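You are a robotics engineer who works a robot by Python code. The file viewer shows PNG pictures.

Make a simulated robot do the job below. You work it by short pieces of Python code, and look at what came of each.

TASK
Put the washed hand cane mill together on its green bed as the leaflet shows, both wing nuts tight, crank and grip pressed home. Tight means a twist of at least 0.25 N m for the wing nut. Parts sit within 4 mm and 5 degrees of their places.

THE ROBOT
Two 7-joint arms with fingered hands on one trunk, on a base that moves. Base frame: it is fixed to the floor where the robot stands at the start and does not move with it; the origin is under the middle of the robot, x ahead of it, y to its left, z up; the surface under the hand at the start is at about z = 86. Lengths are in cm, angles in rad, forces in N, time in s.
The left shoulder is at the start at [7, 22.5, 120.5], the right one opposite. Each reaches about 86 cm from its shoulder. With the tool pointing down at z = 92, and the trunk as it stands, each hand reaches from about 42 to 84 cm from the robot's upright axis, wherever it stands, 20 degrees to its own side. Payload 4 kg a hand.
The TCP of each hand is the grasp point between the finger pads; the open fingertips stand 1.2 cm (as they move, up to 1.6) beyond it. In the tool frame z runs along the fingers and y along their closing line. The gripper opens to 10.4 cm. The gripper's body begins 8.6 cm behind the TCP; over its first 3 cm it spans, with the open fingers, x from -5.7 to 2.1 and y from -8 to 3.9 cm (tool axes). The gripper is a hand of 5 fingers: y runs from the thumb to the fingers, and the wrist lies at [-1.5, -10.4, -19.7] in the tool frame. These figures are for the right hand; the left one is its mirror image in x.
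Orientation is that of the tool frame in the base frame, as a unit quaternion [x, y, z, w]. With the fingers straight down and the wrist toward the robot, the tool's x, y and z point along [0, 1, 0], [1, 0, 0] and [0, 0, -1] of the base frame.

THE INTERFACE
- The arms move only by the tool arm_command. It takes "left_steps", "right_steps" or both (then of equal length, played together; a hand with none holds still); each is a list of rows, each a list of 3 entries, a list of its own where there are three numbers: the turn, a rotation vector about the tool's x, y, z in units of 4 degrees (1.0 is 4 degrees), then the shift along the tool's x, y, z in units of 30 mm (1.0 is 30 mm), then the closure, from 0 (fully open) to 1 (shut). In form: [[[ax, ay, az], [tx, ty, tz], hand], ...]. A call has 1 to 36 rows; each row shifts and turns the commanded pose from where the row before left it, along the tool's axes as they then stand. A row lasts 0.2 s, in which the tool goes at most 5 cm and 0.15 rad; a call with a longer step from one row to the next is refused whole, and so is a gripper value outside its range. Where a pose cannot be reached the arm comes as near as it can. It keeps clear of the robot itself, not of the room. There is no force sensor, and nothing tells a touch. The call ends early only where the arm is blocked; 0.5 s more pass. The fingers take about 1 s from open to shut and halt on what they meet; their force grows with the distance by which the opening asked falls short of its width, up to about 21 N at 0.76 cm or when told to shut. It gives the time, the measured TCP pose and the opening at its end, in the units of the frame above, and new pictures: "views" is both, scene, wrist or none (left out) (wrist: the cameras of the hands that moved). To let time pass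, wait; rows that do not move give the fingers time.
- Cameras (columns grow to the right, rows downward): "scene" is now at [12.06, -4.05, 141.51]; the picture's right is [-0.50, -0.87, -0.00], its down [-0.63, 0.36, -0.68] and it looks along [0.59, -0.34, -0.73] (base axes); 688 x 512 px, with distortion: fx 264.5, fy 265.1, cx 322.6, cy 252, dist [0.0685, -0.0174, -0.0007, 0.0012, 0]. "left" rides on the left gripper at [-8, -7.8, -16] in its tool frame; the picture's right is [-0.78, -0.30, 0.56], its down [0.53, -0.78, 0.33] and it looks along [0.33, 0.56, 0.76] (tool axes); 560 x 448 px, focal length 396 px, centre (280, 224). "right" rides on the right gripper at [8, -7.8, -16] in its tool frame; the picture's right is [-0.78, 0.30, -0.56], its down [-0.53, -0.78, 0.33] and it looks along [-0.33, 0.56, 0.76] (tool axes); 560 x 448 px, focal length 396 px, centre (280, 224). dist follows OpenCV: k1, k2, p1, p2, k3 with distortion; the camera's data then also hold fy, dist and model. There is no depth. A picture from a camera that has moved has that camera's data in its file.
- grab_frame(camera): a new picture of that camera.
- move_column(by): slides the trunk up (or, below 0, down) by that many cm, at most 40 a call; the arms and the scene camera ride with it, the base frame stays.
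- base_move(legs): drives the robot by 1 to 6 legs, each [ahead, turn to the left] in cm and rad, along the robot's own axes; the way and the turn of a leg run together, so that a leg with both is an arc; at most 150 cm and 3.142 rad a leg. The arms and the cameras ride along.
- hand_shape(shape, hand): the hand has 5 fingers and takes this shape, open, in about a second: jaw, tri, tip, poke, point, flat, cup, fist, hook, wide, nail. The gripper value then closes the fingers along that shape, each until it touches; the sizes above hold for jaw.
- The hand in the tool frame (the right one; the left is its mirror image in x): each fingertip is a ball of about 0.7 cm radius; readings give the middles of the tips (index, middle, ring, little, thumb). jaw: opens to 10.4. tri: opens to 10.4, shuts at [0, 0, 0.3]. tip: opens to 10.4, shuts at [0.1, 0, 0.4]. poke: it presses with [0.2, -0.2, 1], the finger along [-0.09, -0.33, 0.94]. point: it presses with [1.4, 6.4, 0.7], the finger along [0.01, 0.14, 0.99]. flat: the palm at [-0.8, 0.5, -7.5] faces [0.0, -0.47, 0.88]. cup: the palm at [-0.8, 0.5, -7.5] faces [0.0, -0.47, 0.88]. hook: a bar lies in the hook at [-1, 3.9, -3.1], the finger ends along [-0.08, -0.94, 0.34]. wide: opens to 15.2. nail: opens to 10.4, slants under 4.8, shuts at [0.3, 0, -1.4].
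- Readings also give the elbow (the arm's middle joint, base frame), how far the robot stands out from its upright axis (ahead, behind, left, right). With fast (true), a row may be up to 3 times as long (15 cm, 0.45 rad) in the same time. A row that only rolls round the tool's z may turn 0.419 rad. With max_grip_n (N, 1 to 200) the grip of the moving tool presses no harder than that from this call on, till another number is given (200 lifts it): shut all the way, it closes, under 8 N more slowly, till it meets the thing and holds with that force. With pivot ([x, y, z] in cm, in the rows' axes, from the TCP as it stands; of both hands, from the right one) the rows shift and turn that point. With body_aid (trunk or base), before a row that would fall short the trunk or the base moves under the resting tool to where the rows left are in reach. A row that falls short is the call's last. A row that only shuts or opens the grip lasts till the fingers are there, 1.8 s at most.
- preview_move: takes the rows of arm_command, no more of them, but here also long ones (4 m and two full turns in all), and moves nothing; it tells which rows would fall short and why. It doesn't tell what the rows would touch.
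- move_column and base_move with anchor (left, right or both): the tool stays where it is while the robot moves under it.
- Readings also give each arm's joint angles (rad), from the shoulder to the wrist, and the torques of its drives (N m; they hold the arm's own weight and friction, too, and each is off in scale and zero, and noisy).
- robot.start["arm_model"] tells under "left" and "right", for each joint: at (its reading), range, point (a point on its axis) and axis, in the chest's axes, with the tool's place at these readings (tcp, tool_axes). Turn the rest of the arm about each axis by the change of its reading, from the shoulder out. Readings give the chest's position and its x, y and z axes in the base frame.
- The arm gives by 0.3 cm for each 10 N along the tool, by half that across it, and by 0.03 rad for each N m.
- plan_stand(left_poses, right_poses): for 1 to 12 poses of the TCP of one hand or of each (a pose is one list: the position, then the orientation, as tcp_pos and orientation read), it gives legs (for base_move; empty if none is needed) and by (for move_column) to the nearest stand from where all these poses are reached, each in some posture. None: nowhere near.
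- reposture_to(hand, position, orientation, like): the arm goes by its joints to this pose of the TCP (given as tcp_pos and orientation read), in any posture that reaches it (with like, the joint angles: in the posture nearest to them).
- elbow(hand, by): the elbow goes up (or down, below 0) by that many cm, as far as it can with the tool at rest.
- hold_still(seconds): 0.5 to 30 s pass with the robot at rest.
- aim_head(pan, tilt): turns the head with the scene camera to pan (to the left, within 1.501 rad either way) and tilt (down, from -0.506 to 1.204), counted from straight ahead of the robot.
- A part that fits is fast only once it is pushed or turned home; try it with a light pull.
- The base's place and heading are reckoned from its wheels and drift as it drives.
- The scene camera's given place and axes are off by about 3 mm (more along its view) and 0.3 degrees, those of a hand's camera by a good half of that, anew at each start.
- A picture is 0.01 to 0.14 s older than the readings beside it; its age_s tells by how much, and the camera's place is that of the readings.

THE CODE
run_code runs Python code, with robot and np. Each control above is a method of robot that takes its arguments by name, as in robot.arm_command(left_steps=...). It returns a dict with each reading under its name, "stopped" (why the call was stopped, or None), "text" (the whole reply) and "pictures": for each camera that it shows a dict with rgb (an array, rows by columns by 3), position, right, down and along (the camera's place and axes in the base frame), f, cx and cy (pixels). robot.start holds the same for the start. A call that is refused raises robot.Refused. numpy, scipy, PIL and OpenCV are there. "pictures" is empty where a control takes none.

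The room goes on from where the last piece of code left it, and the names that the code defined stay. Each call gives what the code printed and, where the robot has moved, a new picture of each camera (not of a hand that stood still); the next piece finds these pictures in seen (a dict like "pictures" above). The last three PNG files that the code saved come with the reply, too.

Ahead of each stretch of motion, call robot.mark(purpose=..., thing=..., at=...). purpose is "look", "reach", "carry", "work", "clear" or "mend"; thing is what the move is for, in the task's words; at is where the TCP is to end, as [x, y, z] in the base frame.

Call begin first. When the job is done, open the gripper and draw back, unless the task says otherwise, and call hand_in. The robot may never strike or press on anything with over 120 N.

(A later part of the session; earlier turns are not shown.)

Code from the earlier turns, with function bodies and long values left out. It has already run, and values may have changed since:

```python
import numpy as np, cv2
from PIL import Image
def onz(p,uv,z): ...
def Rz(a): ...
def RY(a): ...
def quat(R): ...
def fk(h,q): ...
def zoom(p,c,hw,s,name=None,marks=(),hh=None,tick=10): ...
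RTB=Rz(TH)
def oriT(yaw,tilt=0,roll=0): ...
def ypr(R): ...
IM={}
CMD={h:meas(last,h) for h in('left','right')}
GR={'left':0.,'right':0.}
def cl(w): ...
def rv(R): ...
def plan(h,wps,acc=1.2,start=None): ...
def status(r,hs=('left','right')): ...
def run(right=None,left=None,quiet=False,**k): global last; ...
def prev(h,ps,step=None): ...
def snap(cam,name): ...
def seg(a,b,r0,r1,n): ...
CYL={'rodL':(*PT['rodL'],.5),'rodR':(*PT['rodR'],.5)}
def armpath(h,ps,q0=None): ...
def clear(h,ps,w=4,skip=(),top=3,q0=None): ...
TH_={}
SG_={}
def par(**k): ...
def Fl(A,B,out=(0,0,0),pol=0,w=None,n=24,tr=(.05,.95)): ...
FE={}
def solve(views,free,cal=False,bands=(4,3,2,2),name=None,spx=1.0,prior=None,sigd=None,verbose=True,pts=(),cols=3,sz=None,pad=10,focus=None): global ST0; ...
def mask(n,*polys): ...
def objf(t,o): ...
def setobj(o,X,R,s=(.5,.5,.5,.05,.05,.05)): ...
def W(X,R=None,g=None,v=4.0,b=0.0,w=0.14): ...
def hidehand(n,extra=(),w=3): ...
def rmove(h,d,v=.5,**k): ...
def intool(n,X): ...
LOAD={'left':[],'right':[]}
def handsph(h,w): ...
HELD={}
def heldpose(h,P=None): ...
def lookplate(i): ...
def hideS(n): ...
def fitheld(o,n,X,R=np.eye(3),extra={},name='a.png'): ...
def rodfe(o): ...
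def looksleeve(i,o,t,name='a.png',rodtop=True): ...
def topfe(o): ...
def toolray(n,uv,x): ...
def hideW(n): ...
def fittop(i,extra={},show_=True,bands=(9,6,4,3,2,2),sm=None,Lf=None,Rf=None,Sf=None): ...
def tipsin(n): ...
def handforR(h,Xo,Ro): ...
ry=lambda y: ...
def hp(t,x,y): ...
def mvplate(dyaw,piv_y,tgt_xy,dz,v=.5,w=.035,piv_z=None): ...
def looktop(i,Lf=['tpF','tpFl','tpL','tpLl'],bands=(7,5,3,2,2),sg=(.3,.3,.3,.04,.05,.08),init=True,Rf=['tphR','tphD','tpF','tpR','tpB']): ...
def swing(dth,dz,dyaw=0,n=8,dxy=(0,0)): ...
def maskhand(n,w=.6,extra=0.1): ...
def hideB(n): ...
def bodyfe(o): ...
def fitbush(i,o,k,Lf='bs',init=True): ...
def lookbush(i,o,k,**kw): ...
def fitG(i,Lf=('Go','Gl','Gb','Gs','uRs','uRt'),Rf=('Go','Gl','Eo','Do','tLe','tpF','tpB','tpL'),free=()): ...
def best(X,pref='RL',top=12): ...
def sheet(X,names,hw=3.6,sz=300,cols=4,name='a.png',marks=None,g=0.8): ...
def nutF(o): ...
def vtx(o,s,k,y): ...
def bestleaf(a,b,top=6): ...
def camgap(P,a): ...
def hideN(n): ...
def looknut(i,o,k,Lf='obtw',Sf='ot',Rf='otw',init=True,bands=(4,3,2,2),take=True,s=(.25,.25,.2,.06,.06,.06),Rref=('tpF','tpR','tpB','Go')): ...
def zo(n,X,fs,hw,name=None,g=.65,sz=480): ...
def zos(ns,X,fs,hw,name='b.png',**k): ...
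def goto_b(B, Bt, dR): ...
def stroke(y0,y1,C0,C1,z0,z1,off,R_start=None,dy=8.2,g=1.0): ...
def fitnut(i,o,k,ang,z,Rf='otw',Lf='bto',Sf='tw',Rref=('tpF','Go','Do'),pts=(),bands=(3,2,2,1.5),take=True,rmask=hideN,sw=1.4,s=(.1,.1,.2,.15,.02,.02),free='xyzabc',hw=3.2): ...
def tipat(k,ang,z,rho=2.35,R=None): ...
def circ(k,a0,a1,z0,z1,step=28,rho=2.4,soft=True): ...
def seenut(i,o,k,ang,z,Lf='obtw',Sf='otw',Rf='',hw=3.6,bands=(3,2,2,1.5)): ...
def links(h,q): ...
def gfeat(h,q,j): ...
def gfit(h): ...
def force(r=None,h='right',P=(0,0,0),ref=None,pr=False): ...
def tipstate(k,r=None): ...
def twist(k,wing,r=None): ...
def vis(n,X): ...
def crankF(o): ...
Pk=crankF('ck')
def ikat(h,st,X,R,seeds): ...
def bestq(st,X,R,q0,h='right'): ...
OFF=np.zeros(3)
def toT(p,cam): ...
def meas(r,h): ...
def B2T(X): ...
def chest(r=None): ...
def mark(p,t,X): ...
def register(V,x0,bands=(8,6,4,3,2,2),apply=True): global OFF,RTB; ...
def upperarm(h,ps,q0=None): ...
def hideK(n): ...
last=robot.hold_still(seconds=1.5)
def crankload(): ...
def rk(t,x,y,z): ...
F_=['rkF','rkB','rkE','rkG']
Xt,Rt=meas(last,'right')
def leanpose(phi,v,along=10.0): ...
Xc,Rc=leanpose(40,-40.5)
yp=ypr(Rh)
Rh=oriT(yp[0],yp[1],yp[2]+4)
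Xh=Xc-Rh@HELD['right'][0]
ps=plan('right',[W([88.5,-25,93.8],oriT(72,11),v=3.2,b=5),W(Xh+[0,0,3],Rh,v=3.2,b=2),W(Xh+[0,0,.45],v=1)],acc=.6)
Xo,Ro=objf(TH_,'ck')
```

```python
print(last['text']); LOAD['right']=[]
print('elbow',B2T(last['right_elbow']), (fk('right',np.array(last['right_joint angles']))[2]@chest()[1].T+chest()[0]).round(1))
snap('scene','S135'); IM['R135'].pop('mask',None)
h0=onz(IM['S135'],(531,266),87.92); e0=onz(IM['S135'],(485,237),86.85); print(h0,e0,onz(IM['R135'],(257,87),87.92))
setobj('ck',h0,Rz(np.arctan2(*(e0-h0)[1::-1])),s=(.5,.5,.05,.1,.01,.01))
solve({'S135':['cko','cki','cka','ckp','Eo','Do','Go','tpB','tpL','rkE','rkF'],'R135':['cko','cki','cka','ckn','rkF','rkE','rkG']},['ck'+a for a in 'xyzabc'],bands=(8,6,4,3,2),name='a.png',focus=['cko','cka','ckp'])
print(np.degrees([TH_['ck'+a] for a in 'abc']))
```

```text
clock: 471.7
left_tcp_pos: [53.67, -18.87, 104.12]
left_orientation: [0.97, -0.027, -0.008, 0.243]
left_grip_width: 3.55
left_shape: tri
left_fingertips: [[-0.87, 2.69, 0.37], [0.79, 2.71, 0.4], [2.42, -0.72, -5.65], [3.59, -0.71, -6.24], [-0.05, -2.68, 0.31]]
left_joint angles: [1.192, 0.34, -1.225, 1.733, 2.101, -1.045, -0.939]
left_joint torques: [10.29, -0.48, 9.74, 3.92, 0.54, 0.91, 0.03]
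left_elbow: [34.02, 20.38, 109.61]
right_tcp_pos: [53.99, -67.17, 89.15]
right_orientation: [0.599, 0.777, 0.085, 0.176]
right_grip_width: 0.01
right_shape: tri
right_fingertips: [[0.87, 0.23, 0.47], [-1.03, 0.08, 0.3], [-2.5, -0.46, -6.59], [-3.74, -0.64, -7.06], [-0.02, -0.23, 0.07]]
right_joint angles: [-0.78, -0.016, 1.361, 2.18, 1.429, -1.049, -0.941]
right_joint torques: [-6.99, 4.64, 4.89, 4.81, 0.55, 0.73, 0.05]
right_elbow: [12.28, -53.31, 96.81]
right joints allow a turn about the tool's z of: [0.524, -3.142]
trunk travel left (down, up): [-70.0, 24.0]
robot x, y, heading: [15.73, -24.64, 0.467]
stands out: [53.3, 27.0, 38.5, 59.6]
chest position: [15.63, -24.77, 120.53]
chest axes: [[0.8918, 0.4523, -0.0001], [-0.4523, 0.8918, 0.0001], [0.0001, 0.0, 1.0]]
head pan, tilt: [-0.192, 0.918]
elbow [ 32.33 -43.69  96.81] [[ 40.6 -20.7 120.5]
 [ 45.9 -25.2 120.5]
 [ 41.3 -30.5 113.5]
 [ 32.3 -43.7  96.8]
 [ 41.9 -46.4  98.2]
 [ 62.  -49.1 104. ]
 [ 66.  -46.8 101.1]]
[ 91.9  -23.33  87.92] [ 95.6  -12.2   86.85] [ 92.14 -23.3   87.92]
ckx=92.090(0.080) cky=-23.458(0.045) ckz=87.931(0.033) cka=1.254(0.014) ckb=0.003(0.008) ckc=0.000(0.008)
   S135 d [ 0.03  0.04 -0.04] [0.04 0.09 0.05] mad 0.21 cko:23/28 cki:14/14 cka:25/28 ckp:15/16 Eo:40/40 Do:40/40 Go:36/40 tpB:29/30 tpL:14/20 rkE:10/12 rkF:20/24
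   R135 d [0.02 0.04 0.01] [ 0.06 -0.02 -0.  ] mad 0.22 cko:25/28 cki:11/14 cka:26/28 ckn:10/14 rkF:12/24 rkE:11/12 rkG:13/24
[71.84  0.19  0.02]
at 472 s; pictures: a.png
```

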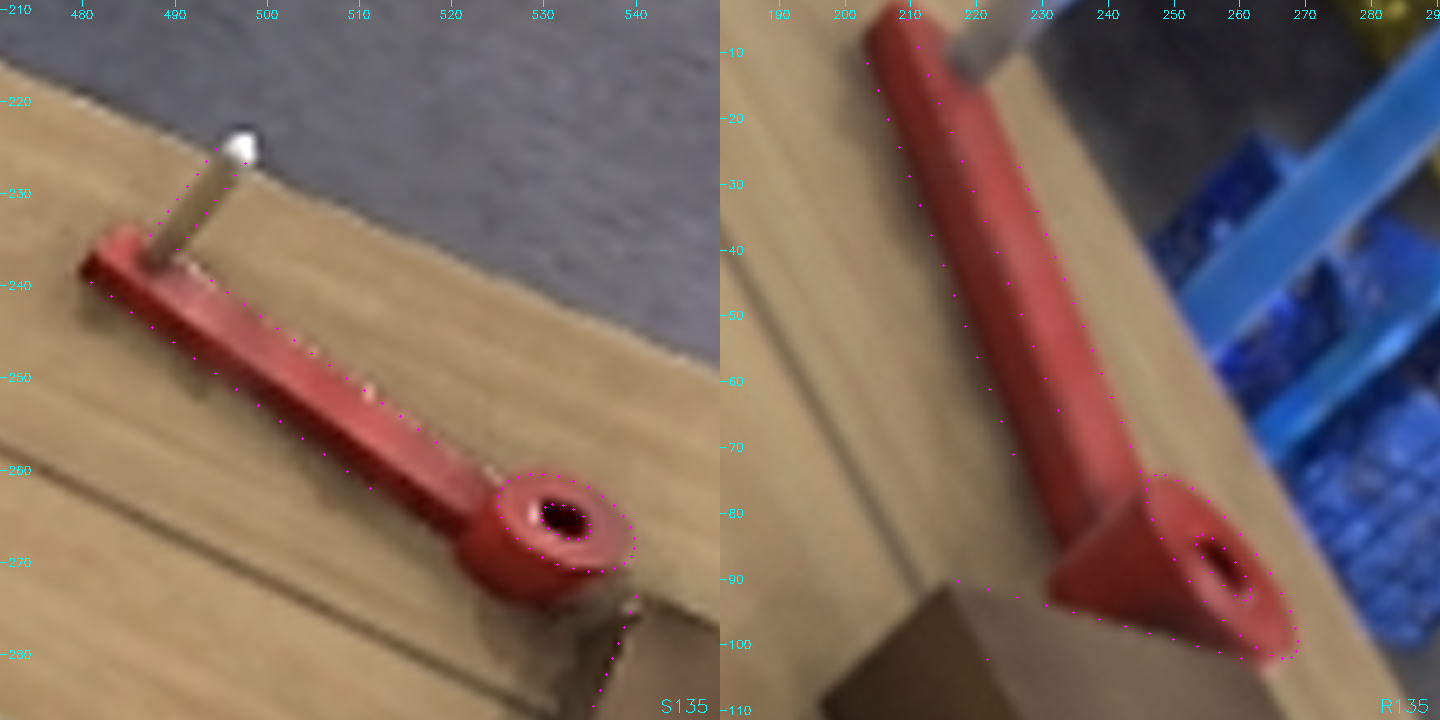

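```python
HK=objf(TH_,'ck')[0]; ak=np.degrees(TH_['cka'])
for y,tl in [(ak+90,-3),(ak+85,-3),(ak+90,-8)]:
    Rb=oriT(y,tl); o=bestq((24.2,-16.1,50,120.5),np.r_[HK[:2],87.4],Rb,[1.5,1.4,-1.8,1.0,2.4,-1.6,-1.6]); q=o[2]; pts=fk('right',q)[2]@chest()[1].T+chest()[0]
    print(y,tl,o,'camgap',camgap((np.r_[HK[:2],87.4],Rb),(q,1,pts[3],pts[5])))
X,R=CMD['right']
ps=plan('right',[W(X+[0,-1,6],oriT(45,14,-5),cl(4),v=3,b=3),W([80,-43,104],oriT(70,4),cl(4.8),v=4)])
for a in armpath('right',ps): print(a[1],a[0].round(2),a[2].round(0),a[3].round(0))
print(clear('right',ps,4,top=3)); prev('right',ps)
```

```text
161.83630898353212 -3 (0.0, 0.4, array([ 1.35,  1.35, -1.74,  1.07,  2.17, -1.61, -2.33]), array([ 76., -39., 118.])) camgap 8.116435773924199
156.83630898353212 -3 (0.0, 0.42, array([ 1.3 ,  1.37, -1.68,  1.08,  2.18, -1.58, -2.26]), array([ 76., -40., 118.])) camgap 7.749686182649023
161.83630898353212 -8 (0.0, 0.47, array([ 1.33,  1.4 , -1.68,  1.19,  2.08, -1.54, -2.26]), array([ 75., -40., 119.])) camgap 8.107250733650256
True [-0.81  0.02  1.38  2.19  1.45 -1.09 -0.89] [ 33. -45.  98.] [ 63. -49. 106.]
True [-0.86  0.1   1.43  2.18  1.51 -1.16 -0.83] [ 34. -47.  99.] [ 64. -50. 108.]
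True [-0.92  0.22  1.49  2.15  1.6  -1.24 -0.77] [ 37. -50. 101.] [ 66. -52. 112.]
True [-0.97  0.34  1.54  2.08  1.69 -1.33 -0.8 ] [ 40. -53. 103.] [ 68. -53. 115.]
True [-1.03  0.47  1.59  1.98  1.79 -1.44 -0.84] [ 43. -55. 106.] [ 72. -54. 118.]
True [-1.07  0.58  1.63  1.89  1.85 -1.53 -0.88] [ 46. -56. 108.] [ 75. -54. 121.]
True [-1.1   0.65  1.65  1.83  1.89 -1.59 -0.91] [ 48. -56. 109.] [ 76. -55. 122.]
True [-1.12  0.69  1.67  1.79  1.91 -1.62 -0.93] [ 49. -56. 110.] [ 77. -55. 123.]
([('nutR', (6.7, 0, [8, -8, -17])), ('top2_0', (7.3, 0, [8, -8, -17])), ('top1_0', (7.4, 0, [8, -8, -17]))], 'IK ok', [-1.12, 0.69, 1.67, 1.79, 1.91, -1.62, -0.93], 'elbow', [49.0, -56.0, 110.0])
right 8 rows: ['every row is in reach']
at 472 s; pictures: scene
```

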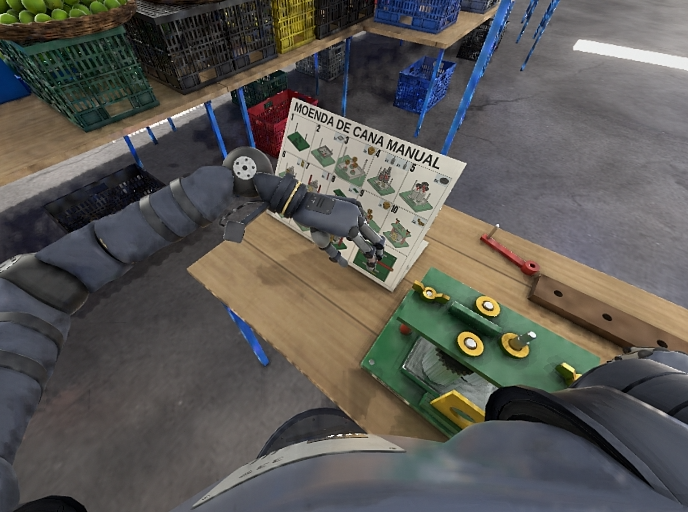

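```python
def jsim(h,q0,q1,w=4.8):
    pc,Rc=chest(); s0=handsph(h,w); out=[]
    for t in np.linspace(0,1,11):
        q=np.array(q0)*(1-t)+np.array(q1)*t; x,r,pts,_=fk(h,q); X=Rc@x+pc; R=Rc@r; P=pts@Rc.T+pc
        S=np.array(seg(P[1],P[3],6.5,6,10)+seg(P[3],P[5],5.5,4.2,12)); C=np.vstack([X+s0[:,:3]@R.T,S[:,:3]]); rad=np.r_[s0[:,3],S[:,3]]; m=(99,'')
        for k,(u,v,z,r_) in CYL.items():
            a=np.hypot(C[:,0]-u,C[:,1]-v)-r_; b=C[:,2]-z; m=min(m,(round(float((np.hypot(np.maximum(a,0),np.maximum(b,0))-rad).min()),1),k))
        out.append((X.round(0).tolist(),P[3].round(0).tolist(),m,round(float((C[:,2]-rad).min()),1)))
    return out
qa=armpath('right',ps)[-1][0]
Xv=np.array([89,-29,101.]); Rv=oriT(125,-2); o=bestq((24.2,-16.1,50,120.5),Xv,Rv,[1.5,1.6,-1.8,1.3,2.3,-1.4,-1.6]); print(o); qv=o[2]
for r_ in jsim('right',qa,qv): print(r_)
ps1=plan('right',[W(X+[1,-1,9],oriT(50,12,-4),cl(4.8),v=3)]); qb=armpath('right',ps1)[-1][0]
for r_ in jsim('right',qb,qv): print(r_)
```

```text
(0.0, 0.47, array([ 1.03,  1.8 , -1.17,  1.42,  2.31, -1.54, -1.71]), array([ 68., -50., 124.]))
([80.0, -43.0, 104.0], [49.0, -56.0, 110.0], (10.8, 'nutR'), 102.7)
([82.0, -34.0, 100.0], [54.0, -54.0, 107.0], (8.6, 'nutR'), 98.6)
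([83.0, -26.0, 99.0], [60.0, -51.0, 105.0], (6.4, 'nutR'), 96.8)
([83.0, -20.0, 98.0], [64.0, -48.0, 106.0], (4.7, 'nutR'), 96.4)
([82.0, -15.0, 99.0], [68.0, -46.0, 107.0], (4.3, 'nutR'), 96.8)
([83.0, -12.0, 99.0], [71.0, -44.0, 110.0], (5.2, 'nutR'), 97.5)
([84.0, -12.0, 100.0], [73.0, -43.0, 114.0], (6.4, 'strut0_0'), 98.3)
([85.0, -14.0, 100.0], [73.0, -44.0, 118.0], (8.2, 'strut0_0'), 99.2)
([87.0, -18.0, 101.0], [72.0, -45.0, 121.0], (9.9, 'nutR'), 100.0)
([89.0, -23.0, 101.0], [71.0, -47.0, 123.0], (10.9, 'nutR'), 100.2)
([89.0, -29.0, 101.0], [68.0, -50.0, 124.0], (11.4, 'nutR'), 99.7)
([77.0, -41.0, 98.0], [39.0, -53.0, 103.0], (10.3, 'top0_0'), 96.5)
([80.0, -30.0, 96.0], [46.0, -51.0, 100.0], (7.4, 'top0_0'), 93.6)
([80.0, -20.0, 95.0], [53.0, -48.0, 98.0], (4.6, 'top0_0'), 92.2)
([80.0, -13.0, 96.0], [60.0, -46.0, 99.0], (2.3, 'nutR'), 92.8)
([79.0, -8.0, 97.0], [65.0, -44.0, 101.0], (1.0, 'nutR'), 94.9)
([79.0, -5.0, 98.0], [70.0, -42.0, 105.0], (0.3, 'strut0_0'), 95.6)
([80.0, -6.0, 98.0], [73.0, -42.0, 110.0], (0.2, 'strut0_0'), 96.3)
([82.0, -9.0, 98.0], [74.0, -42.0, 114.0], (2.9, 'strut1_0'), 97.1)
([86.0, -14.0, 99.0], [73.0, -44.0, 119.0], (8.0, 'strut1_0'), 98.2)
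([88.0, -21.0, 100.0], [71.0, -46.0, 122.0], (10.6, 'nutR'), 99.2)
([89.0, -29.0, 101.0], [68.0, -50.0, 124.0], (11.4, 'nutR'), 99.7)
at 472 s; pictures: none, as the robot has not moved
```

```python
X,R=CMD['right']; Xv=np.array([91,-41,106.])
ps=plan('right',[W(X+[1,-1,7],oriT(48,14,-5),cl(4),v=3,b=3),W([83,-44,105],oriT(80,3),cl(4.8),v=4,b=4),W(Xv,oriT(115,-2),v=4)])
print(clear('right',ps,4,top=2)); prev('right',ps)
mark('mend','crank (pick it up again)',Xv)
run(right=ps); print(B2T(last['right_elbow']))
```

```text
([('nutR', (6.7, 0, [8, -8, -17])), ('top2_0', (7.3, 0, [8, -8, -17]))], 'IK ok', [-1.14, 1.3, 1.54, 1.13, 1.93, -1.99, -1.66], 'elbow', [67.0, -51.0, 118.0])
right 14 rows: ['every row is in reach']
right X [ 90.93 -40.9  106.01] ypr [114.72  -2.18  -0.08] err [-0.07  0.1   0.01] [-0.13 -0.15 -0.28] w 4.57 q [-1.01  1.29  1.48  1.13  1.88 -2.02 -1.64]
t 474.9 chest [ 24.24 -16.12 120.56] stopped None
[ 66.75 -50.44 116.59]
at 475 s; pictures: scene, right
```

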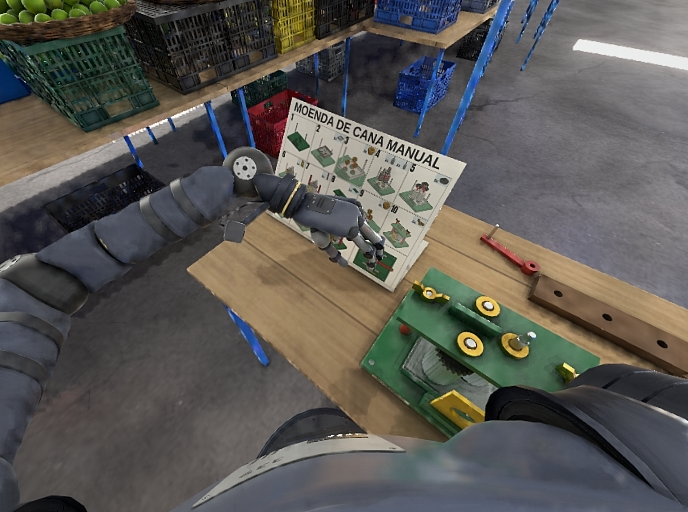

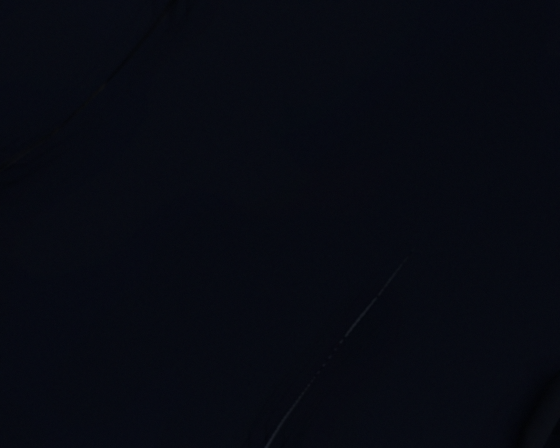

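```python
Rb=oriT(ak+90,-4); Xv=np.array([92.5,-25,98.]); o=bestq((24.2,-16.1,50,120.5),Xv,Rb,[1.35,1.4,-1.7,1.0,2.2,-1.6,-2.3]); print(o); qv=o[2]
for r_ in jsim('right',last['right_joint angles'],qv): print(r_)
Xv2=np.array([92.5,-31,101.]); Rv2=oriT(140,-4); o2=bestq((24.2,-16.1,50,120.5),Xv2,Rv2,[1.1,1.6,-1.3,1.0,2.2,-1.6,-2.0]); print(o2)
for r_ in jsim('right',last['right_joint angles'],o2[2]): print(r_)
```

```text
(0.0, 0.18, array([ 1.86,  1.45, -1.99,  1.16,  2.11, -1.83, -2.21]), array([ 75., -42., 121.]))
([91.0, -41.0, 106.0], [67.0, -51.0, 117.0], (9.4, 'nutR'), 104.7)
([91.0, -37.0, 103.0], [68.0, -49.0, 115.0], (8.3, 'nutR'), 101.5)
([91.0, -33.0, 100.0], [70.0, -47.0, 114.0], (7.5, 'nutR'), 99.0)
([91.0, -29.0, 99.0], [71.0, -45.0, 114.0], (7.1, 'nutR'), 97.5)
([91.0, -26.0, 98.0], [73.0, -44.0, 114.0], (6.9, 'nutR'), 96.8)
([91.0, -24.0, 98.0], [74.0, -42.0, 115.0], (7.2, 'nutR'), 96.6)
([92.0, -22.0, 98.0], [74.0, -41.0, 116.0], (7.8, 'nutR'), 96.7)
([92.0, -22.0, 98.0], [75.0, -41.0, 118.0], (8.4, 'nutR'), 96.9)
([92.0, -22.0, 98.0], [75.0, -41.0, 119.0], (9.1, 'nutR'), 97.0)
([92.0, -24.0, 98.0], [75.0, -41.0, 120.0], (9.6, 'nutR'), 96.9)
([92.0, -25.0, 98.0], [75.0, -42.0, 121.0], (10.0, 'nutR'), 96.6)
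(0.0, 0.34, array([ 0.15,  1.78, -0.45,  1.18,  2.38, -1.66, -2.08]), array([ 71., -45., 127.]))
([91.0, -41.0, 106.0], [67.0, -51.0, 117.0], (9.4, 'nutR'), 104.7)
([92.0, -37.0, 104.0], [68.0, -49.0, 117.0], (9.0, 'nutR'), 103.4)
([92.0, -34.0, 103.0], [70.0, -48.0, 117.0], (8.9, 'nutR'), 102.3)
([92.0, -31.0, 103.0], [71.0, -47.0, 118.0], (9.0, 'nutR'), 101.6)
([92.0, -29.0, 102.0], [72.0, -46.0, 119.0], (9.2, 'nutR'), 101.0)
([92.0, -28.0, 102.0], [72.0, -45.0, 120.0], (9.6, 'nutR'), 100.6)
([93.0, -27.0, 101.0], [73.0, -45.0, 121.0], (10.0, 'nutR'), 100.3)
([93.0, -27.0, 101.0], [73.0, -45.0, 122.0], (10.5, 'nutR'), 100.1)
([93.0, -28.0, 101.0], [73.0, -45.0, 124.0], (11.0, 'nutR'), 100.0)
([93.0, -29.0, 101.0], [72.0, -45.0, 125.0], (11.3, 'nutR'), 99.9)
([93.0, -31.0, 101.0], [71.0, -45.0, 127.0], (11.7, 'nutR'), 99.8)
at 475 s; pictures: none, as the robot has not moved
```

```python
def repost(h,X,R,like):
    global last
    r=robot.reposture_to(hand=h,position=(RTB@(X-OFF)).tolist(),orientation=quat(RTB@R),like=list(map(float,like))); last=r; CMD[h]=(np.array(X,float),R); status(r,[h]); return r
Xv=np.array([92.3,-24.3,97.]); mark('mend','crank (pick it up again)',np.r_[HK[:2],87.4])
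repost('right',Xv,Rb,[1.4,1.45,-1.7,1.14,2.15,-1.7,-2.28]); print(B2T(last['right_elbow']),last['right_grip_width'])
ps=plan('right',[W(np.r_[HK[:2],90.3]+Rb@[0,.1,0]*[1,1,0],Rb,cl(4.7),v=2.5)]); print(clear('right',ps,4.7,top=2),min(upperarm('right',ps))); prev('right',ps+[(np.r_[HK[:2],87.4],Rb,cl(4.7))])
```

```text
right X [ 92.23 -24.27  97.08] ypr [161.57  -4.1   -0.17] err [-0.07  0.03  0.08] [ 0.13 -0.15 -0.26] w 4.57 q [ 1.25  1.45 -1.31  1.18  2.02 -1.85 -2.17]
t 480.6 chest [ 24.22 -15.98 120.85] stopped None
[ 74.61 -41.55 119.54] 4.57
([('top4_0', (15.9, 3, 'arm')), ('nutR', (16.2, 3, 'arm'))], 'IK ok', [1.14, 1.4, -1.37, 1.14, 2.05, -1.69, -2.25], 'elbow', [75.0, -40.0, 118.0]) 8.7
right 5 rows: ['every row is in reach']
at 481 s; pictures: scene, right
```

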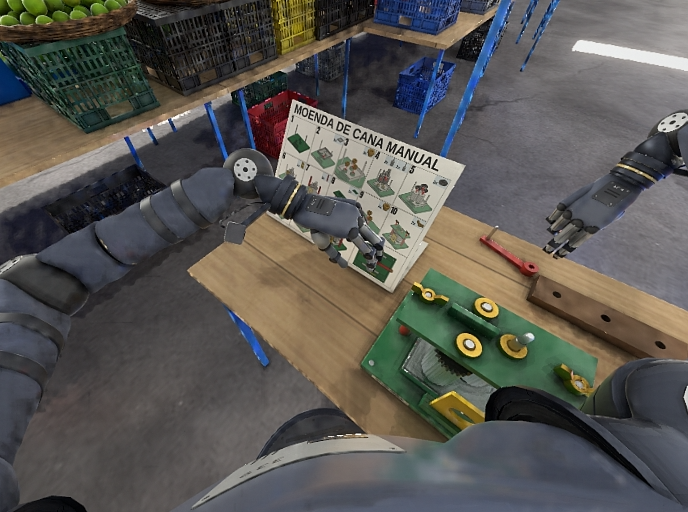

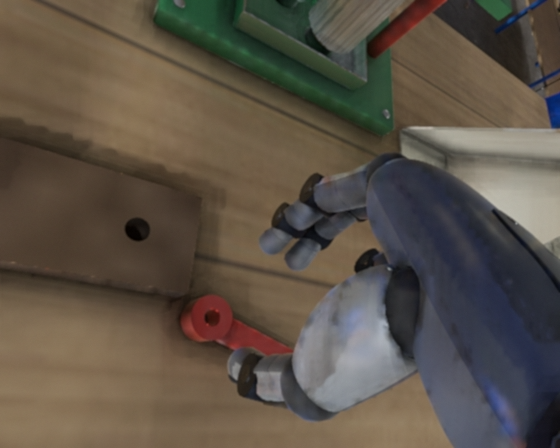

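```python
snap('right','R136'); hideB('R136'); SG_.update(ckx=.3,cky=.3,ckz=.02,cka=.03); TH_.update(ckb=0,ckc=0,ckz=87.92)
solve({'R136':['cko','cki','ckb','cka','rkF','rkB','rkE','sBL']},['ckx','cky','cka'],bands=(6,4,3,2)); it=intool('R136',objf(TH_,'ck')[0]); print(it,np.degrees(TH_['cka']))
X,R=CMD['right']; Xg=X+R@(it-[0,-.1,0]); Xg[2]=87.33; print(Xg)
run(right=plan('right',[W(Xg+[0,0,3],g=cl(4.7),v=2.5),W(Xg,v=1.0)])); print(force().round(1))
snap('right','R137'); hideB('R137'); solve({'R137':['cko','cki','ckb','cka','rkF','rkB','rkE']},['ckx','cky','cka'],bands=(6,4,3,2),name='a.png',focus=['cko','ckb']); print(intool('R137',objf(TH_,'ck')[0]))
```

```text
ckx=91.944(0.028) cky=-23.348(0.027) cka=1.254(0.030)
   R136 d [ 0.03 -0.08  0.07] [ 0.   -0.01 -0.08] mad 0.24 cko:24/28 cki:12/14 ckb:12/12 cka:0/28 rkF:0/24 rkB:6/24 rkE:9/12 sBL:19/20
[-0.76  1.1   9.09] 71.83065990069461
[ 92.   -23.4   87.33]
right X [ 91.93 -23.5   87.49] ypr [161.57  -4.05  -0.06] err [-0.06 -0.1   0.16] [ 0.04 -0.07 -0.26] w 4.55 q [ 1.07  1.37 -1.36  1.11  2.06 -1.64 -2.28]
t 482.4 chest [ 24.15 -15.97 120.44] stopped None
[-0.2  0.1  6.3]
ckx=92.011(0.039) cky=-23.355(0.022) cka=1.278(0.003)
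   R137 d [ 0.03  0.01 -0.01] [ 0.02 -0.02 -0.01] mad 0.24 cko:14/28 cki:9/14 ckb:8/12 cka:5/28 rkF:0/24 rkB:2/24 rkE:12/12
[-0.13 -0.05 -0.4 ]
at 482 s; pictures: scene, right, a.png
```

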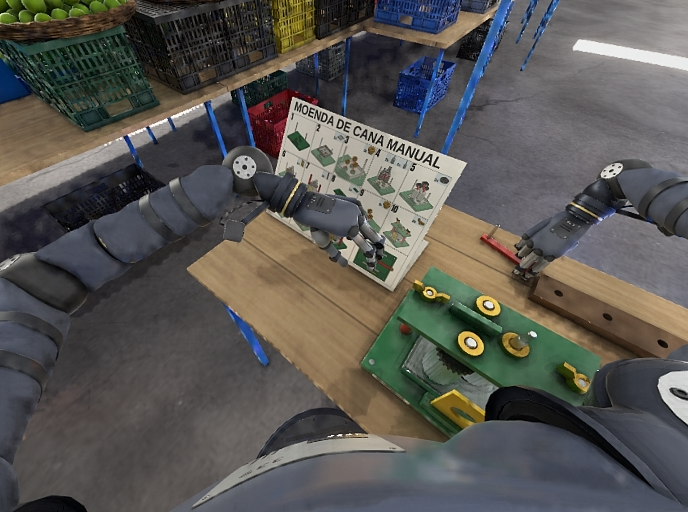

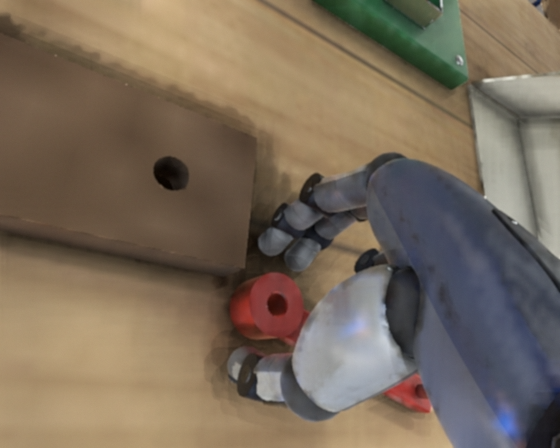

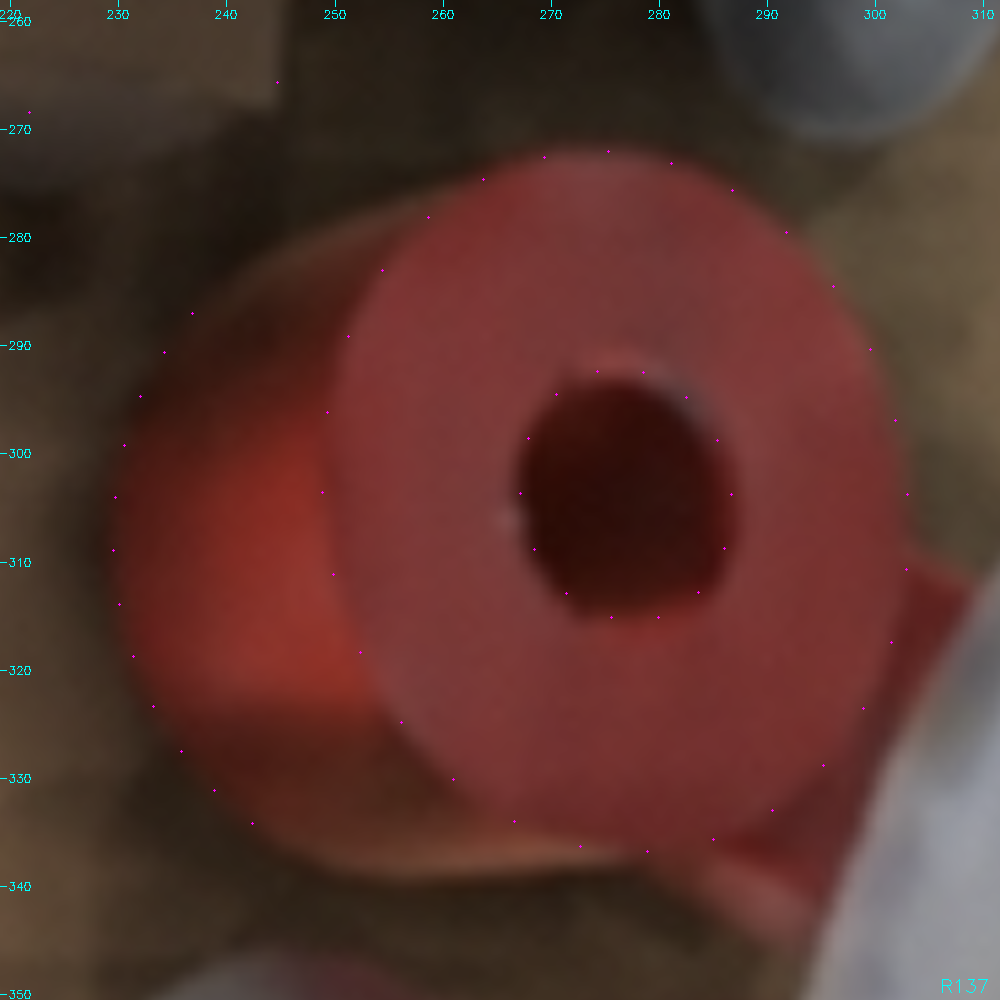

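```python
X,R=CMD['right']; Xn=X+R@[-.08,.03,0]*[1,1,0]+[0,0,.22]
run(right=[(Xn,R,GR['right']),(Xn,R,1.0),(Xn,R,1.0),(Xn,R,1.0)],max_grip_n=200); print(last['right_fingertips'],force().round(1))
Xt,Rt=meas(last,'right'); Xo,Ro=objf(TH_,'ck'); HELD['right']=(Rt.T@(Xo-Xt),Rt.T@Ro)
rmove('right',[0,0,1.5],v=.6); print(last['right_fingertips'],force().round(1))
def hideK2(n): mask(n,[(244,258),(258,238),(262,222),(300,183),(385,150),(560,255),(560,448),(432,448),(432,412),(415,370),(385,392),(320,412),(245,378),(238,355),(232,335),(245,322),(275,328),(292,336),(297,318),(312,290),(296,296),(288,280),(277,274),(250,274)])
def seecrank(i,bands=(8,6,4,3,2),Rf=('cko','cki','ckb','cks','cka','ckp','cke'),Sf=('cko','cka','ckp','ckq'),Lf=None,Rref=('rkE','rkB'),Sref=('Eo','Do','Go','tpB','tpL'),take=True,init=True,s=(.2,.2,.15,.06,.1,.06),hm=None):
    L_,S_,R_='L%d'%i,'S%d'%i,'R%d'%i
    if take: snap('scene',S_); snap('right',R_); snap('left',L_); (hm or hideK2)(R_); hidehand(L_); maskhand(S_,2.4,-.1)
    if init: setobj('ck',*heldpose('right'),s=s)
    V={R_:list(Rf)+list(Rref),S_:list(Sf)+list(Sref)}
    if Lf is not None: V[L_]=list(Lf)+['Eo','n2t','tpF','tpFl','tpL','sFL','sBL']
    solve(V,['ck'+a for a in 'xyzabc'],bands=bands,name='a.png',focus=['cko','ckb','cka','ckp'],pad=10)
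    Xo,Ro=objf(TH_,'ck'); Xt,Rt=meas(last,'right'); HELD['right']=(Rt.T@(Xo-Xt),Rt.T@Ro); print('yaw,droop,roll',np.degrees([TH_['ck'+a] for a in 'abc']),'held',HELD['right'][0],'end z',Pk(TH_,12.5,0,-2)[2],'t',last['clock'])
seecrank(138)
```

```text
right X [ 91.96 -23.3   87.61] ypr [161.57  -4.16  -0.02] err [-0.03  0.02  0.06] [-0.03 -0.15 -0.26] w 1.8 q [ 1.07  1.37 -1.36  1.11  2.06 -1.65 -2.27]
t 484.3 chest [ 24.2  -15.98 120.44] stopped None
[[0.92, 1.53, 0.49], [-0.89, 1.68, 0.38], [-2.46, -0.7, -6.0], [-3.67, -0.77, -6.59], [-0.16, -2.02, 0.3]] [ 0.1 -0.1  3.7]
right X [ 92.   -23.37  89.12] ypr [161.57  -4.16  -0.02] err [ 0.   -0.05  0.07] [-0.03 -0.15 -0.26] w 1.73 q [ 1.09  1.39 -1.34  1.14  2.05 -1.68 -2.25]
t 485.4 chest [ 24.25 -16.02 120.47] stopped None
[[1.01, 1.32, 0.4], [-0.94, 1.74, 0.5], [-2.54, -0.51, -6.55], [-3.67, -0.64, -7.13], [0.1, -1.97, 0.28]] [-0.2  0.4  2.2]
Traceback (most recent call last):
  File "code279", line 8, in seecrank
    if take: snap('scene',S_); snap('right',R_); snap('left',L_); (hm or hideK2)(R_); hidehand(L_); maskhand(S_,2.4,-.1)
                                                                                                    ~~~~~~~~^^^^^^^^^^^^
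  File "code187", line 8, in maskhand
    else: _mh(n,w,extra)
          ~~~^^^^^^^^^^^
  File "code182", line 7, in maskhand
    if (c-p['position'])@p['along']>5: cv2.fillPoly(m,[ball(p,c,r_+extra).astype(np.int32)],1)
                                                       ~~~~^^^^^^^^^^^^^^
  File "code43", line 8, in ball
    d=c-p['position']; d/=np.linalg.norm(d); a=np.cross(d,[0,0,1.]); a/=np.linalg.norm(a); return proj(p,circ(c,r,n,np.c_[a,np.cross(d,a),d]))
                                                                                                         ~~~~^^^^^^^^^^^^^^^^^^^^^^^^^^^^^^^^
TypeError: circ() missing 1 required positional argument: 'z1'
at 485 s; pictures: scene, right
```

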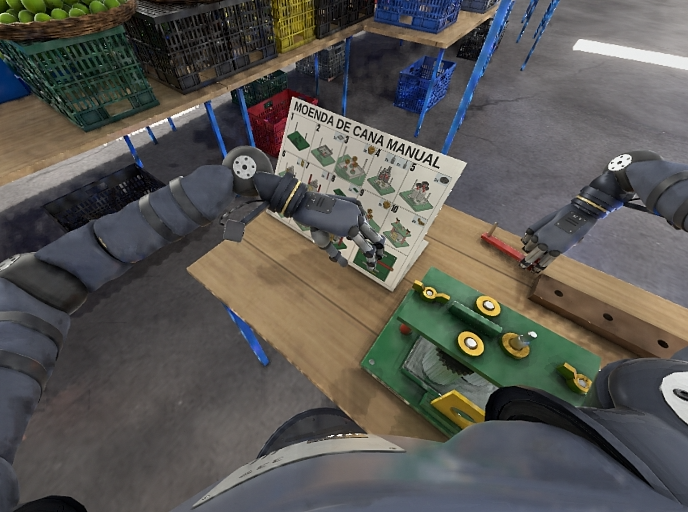

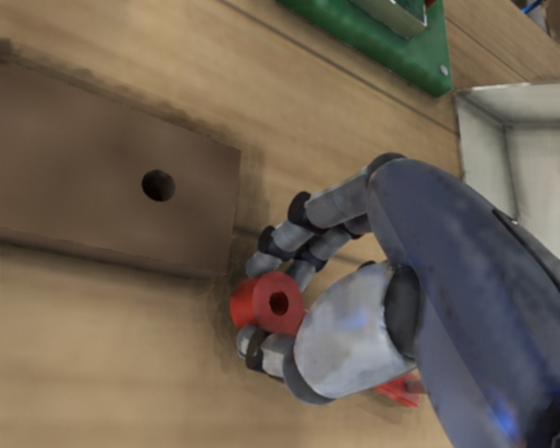

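```python
spin=circ
def circ(c,r,n=36,R=np.eye(3)):
    a=np.linspace(0,2*np.pi,n,endpoint=False); return np.asarray(c)+r*np.stack([np.cos(a),np.sin(a),0*a],-1)@np.asarray(R).T
seecrank(138)
```

```text
ckx=92.249(0.034) cky=-23.280(0.043) ckz=89.750(0.081) cka=1.283(0.005) ckb=0.030(0.010) ckc=-0.034(0.022)
   R138 d [-0.03  0.05 -0.01] [0.04 0.01 0.  ] mad 0.34 cko:4/28 cki:14/14 ckb:9/12 cks:2/10 cka:3/28 ckp:0/16 cke:0/6 rkE:9/12 rkB:5/24
   S138 d [ 0.01  0.04 -0.04] [0.06 0.06 0.06] mad 0.20 cko:0/28 cka:10/28 ckp:10/16 ckq:1/10 Eo:40/40 Do:40/40 Go:36/40 tpB:29/30 tpL:19/20
yaw,droop,roll [73.48  1.71 -1.95] held [-0.16 -0.26 -0.61] end z 87.37956216942864 t 485.4
at 485 s; pictures: a.png
```

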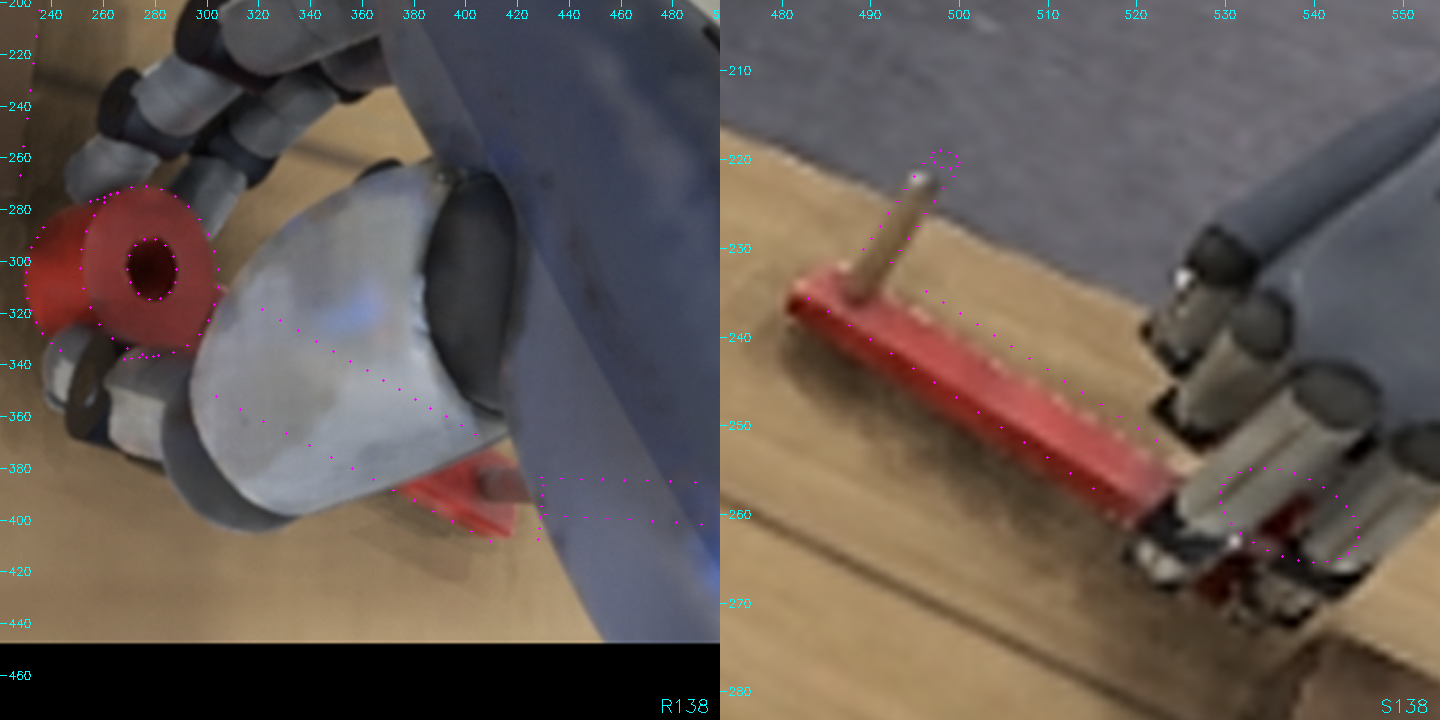

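```python
def crankpts(n,**k):
    D={'top':lambda t:Pk(t,t['Kp'],0,t['KH']),'base':lambda t:Pk(t,t['Kp'],0,-t['Kh']+t['Kt']),'hub':lambda t:objf(t,'ck')[0]}
    return [(n,D[a],uv,.6) for a,uv in k.items()]
setobj('ck',np.array([92.05,-23.35,89.45]),Rz(np.radians(73.5))@RY(.05),s=(.2,.2,.15,.06,.1,.08))
pts=crankpts('S138',top=(495.6,222.2),base=(488.7,235))+crankpts('R138',hub=(278.5,303),base=(409,386))
V={'R138':['cko','cki','ckb','cka','rkE','rkB'],'S138':['cka','ckp','Eo','Do','Go','tpB','tpL']}
solve({n:[] for n in V},['ck'+a for a in 'xyzabc'],bands=(4,4),pts=pts)
solve(V,['ck'+a for a in 'xyzabc'],bands=(3,2,2),pts=pts,name='a.png',focus=['cko','ckb','cka','ckp'])
Xo,Ro=objf(TH_,'ck'); Xt,Rt=meas(last,'right'); HELD['right']=(Rt.T@(Xo-Xt),Rt.T@Ro); print('yaw,droop,roll',np.degrees([TH_['ck'+a] for a in 'abc']),'held',HELD['right'][0],'end z',Pk(TH_,12.5,0,-2)[2])
```

```text
ckx=92.161(0.078) cky=-23.233(0.096) ckz=89.602(0.126) cka=1.299(0.006) ckb=0.071(0.007) ckc=-0.070(0.042)
   R138 d [-0.04 -0.   -0.01] [ 0.01  0.02 -0.01] mad 0.17 
   S138 d [-0.03  0.01  0.02] [ 0.03  0.11 -0.01] mad 0.44 
ckx=92.224(0.030) cky=-23.221(0.041) ckz=89.653(0.072) cka=1.295(0.004) ckb=0.075(0.005) ckc=-0.032(0.018)
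   R138 d [-0.03  0.05 -0.02] [0.03 0.02 0.01] mad 0.32 cko:11/28 cki:14/14 ckb:10/12 cka:3/28 rkE:9/12 rkB:5/24
   S138 d [ 0.    0.06 -0.06] [0.03 0.07 0.08] mad 0.21 cka:12/28 ckp:1/16 Eo:40/40 Do:40/40 Go:36/40 tpB:29/30 tpL:19/20
yaw,droop,roll [74.22  4.27 -1.84] held [-0.21 -0.21 -0.52] end z 86.72941409361451
at 485 s; pictures: a.png
```

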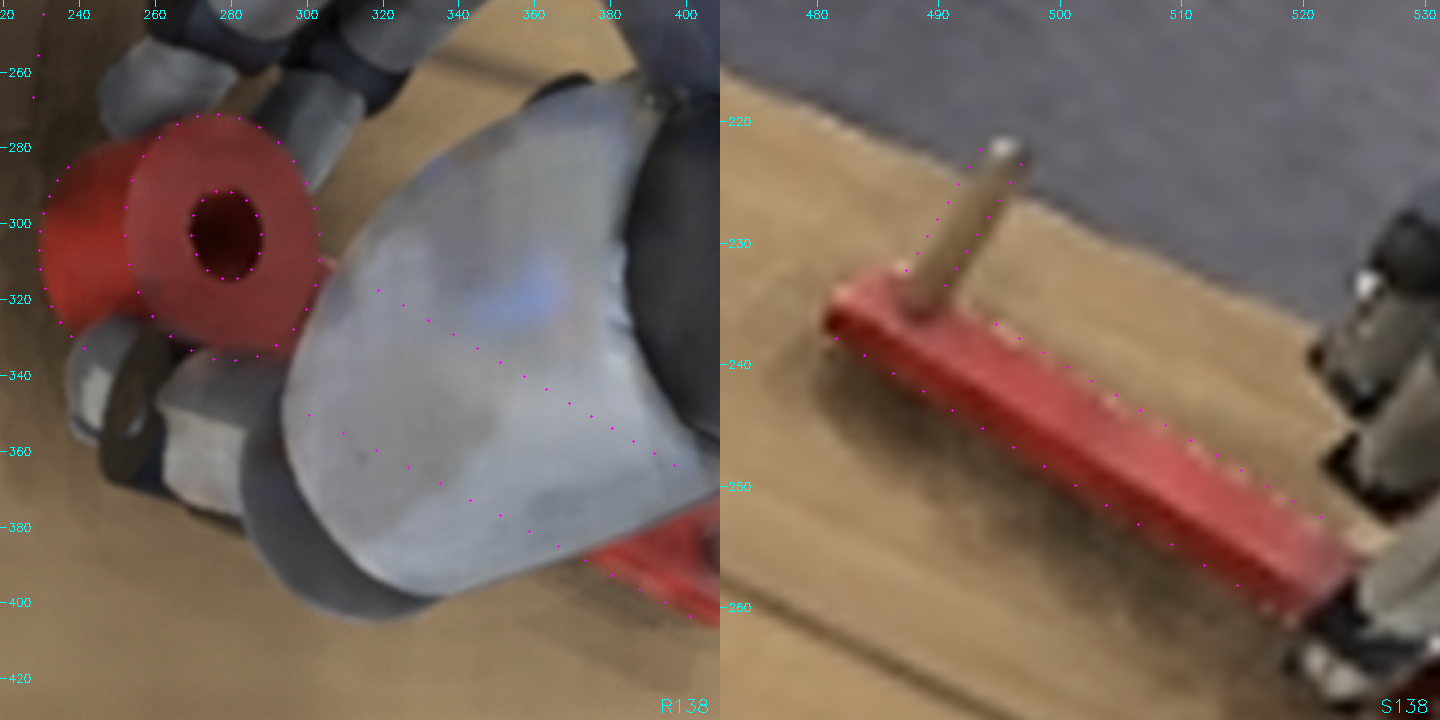

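```python
last=robot.hold_still(seconds=3); print(last['right_fingertips'],last['right_grip_width'],force().round(1),last['clock'])
snap('right','R139'); snap('scene','S139')
Image.fromarray(np.vstack([np.hstack([zoom(IM[n]['rgb'],(340,345),100,3.4,hh=80) for n in ['R138','R139']]),np.hstack([zoom(IM[n]['rgb'],(505,240),34,10,hh=25) for n in ['S138','S139']])])).save('a.png')
```

```text
[[0.84, 1.54, 0.54], [-0.91, 1.71, 0.42], [-2.48, -0.36, -6.65], [-3.67, -0.64, -7.13], [0.16, -2.02, 0.25]] 1.67 [-0.2  0.5  2. ] 488.4
at 488 s; pictures: scene, a.png
```

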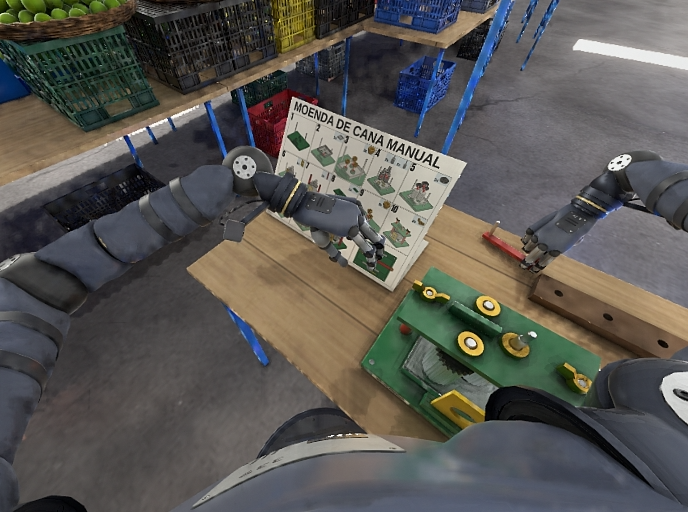

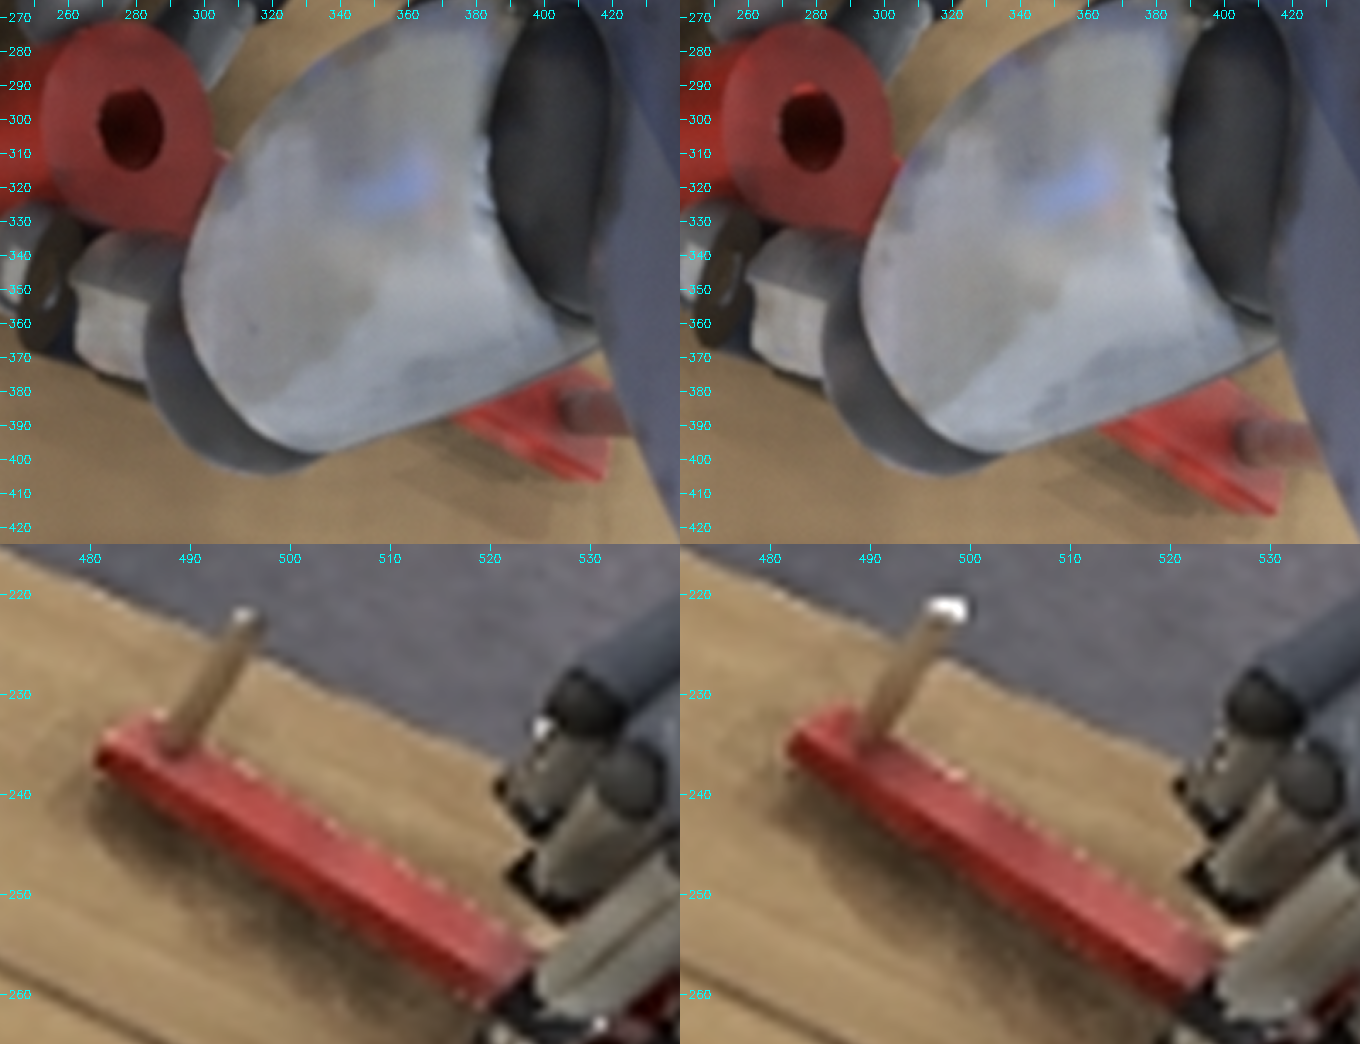

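```python
hideK2('R139'); maskhand('S139',2.4,-.1)
def fitck(V,pts,bands=(3,2,2)):
    solve({n:[] for n in V},['ck'+a for a in 'xyzabc'],bands=(4,4),pts=pts,verbose=False)
    solve(V,['ck'+a for a in 'xyzabc'],bands=bands,pts=pts,name='a.png',focus=['cko','ckb','cka','ckp'])
    Xo,Ro=objf(TH_,'ck'); Xt,Rt=meas(last,'right'); HELD['right']=(Rt.T@(Xo-Xt),Rt.T@Ro); print('yaw,droop,roll',np.degrees([TH_['ck'+a] for a in 'abc']),'held',HELD['right'][0],'end z',Pk(TH_,12.5,0,-2)[2])
fitck({'R139':['cko','cki','ckb','cka','rkE','rkB'],'S139':['cka','ckp','Eo','Do','Go','tpB','tpL']},crankpts('S139',top=(497.8,221.7),base=(490,234.3))+crankpts('R139',hub=(278.7,303),base=(407,394.5)))
```

```text
ckx=92.249(0.029) cky=-23.261(0.043) ckz=89.725(0.076) cka=1.249(0.004) ckb=0.083(0.005) ckc=-0.014(0.019)
   R139 d [-0.03  0.05 -0.03] [ 0.03  0.02 -0.  ] mad 0.38 cko:7/28 cki:13/14 ckb:9/12 cka:4/28 rkE:8/12 rkB:7/24
   S139 d [ 0.    0.07 -0.06] [0.01 0.08 0.11] mad 0.19 cka:8/28 ckp:13/16 Eo:40/40 Do:40/40 Go:36/40 tpB:29/30 tpL:17/20
yaw,droop,roll [71.53  4.77 -0.79] held [-0.18 -0.26 -0.61] end z 86.69141119288298
at 488 s; pictures: a.png
```

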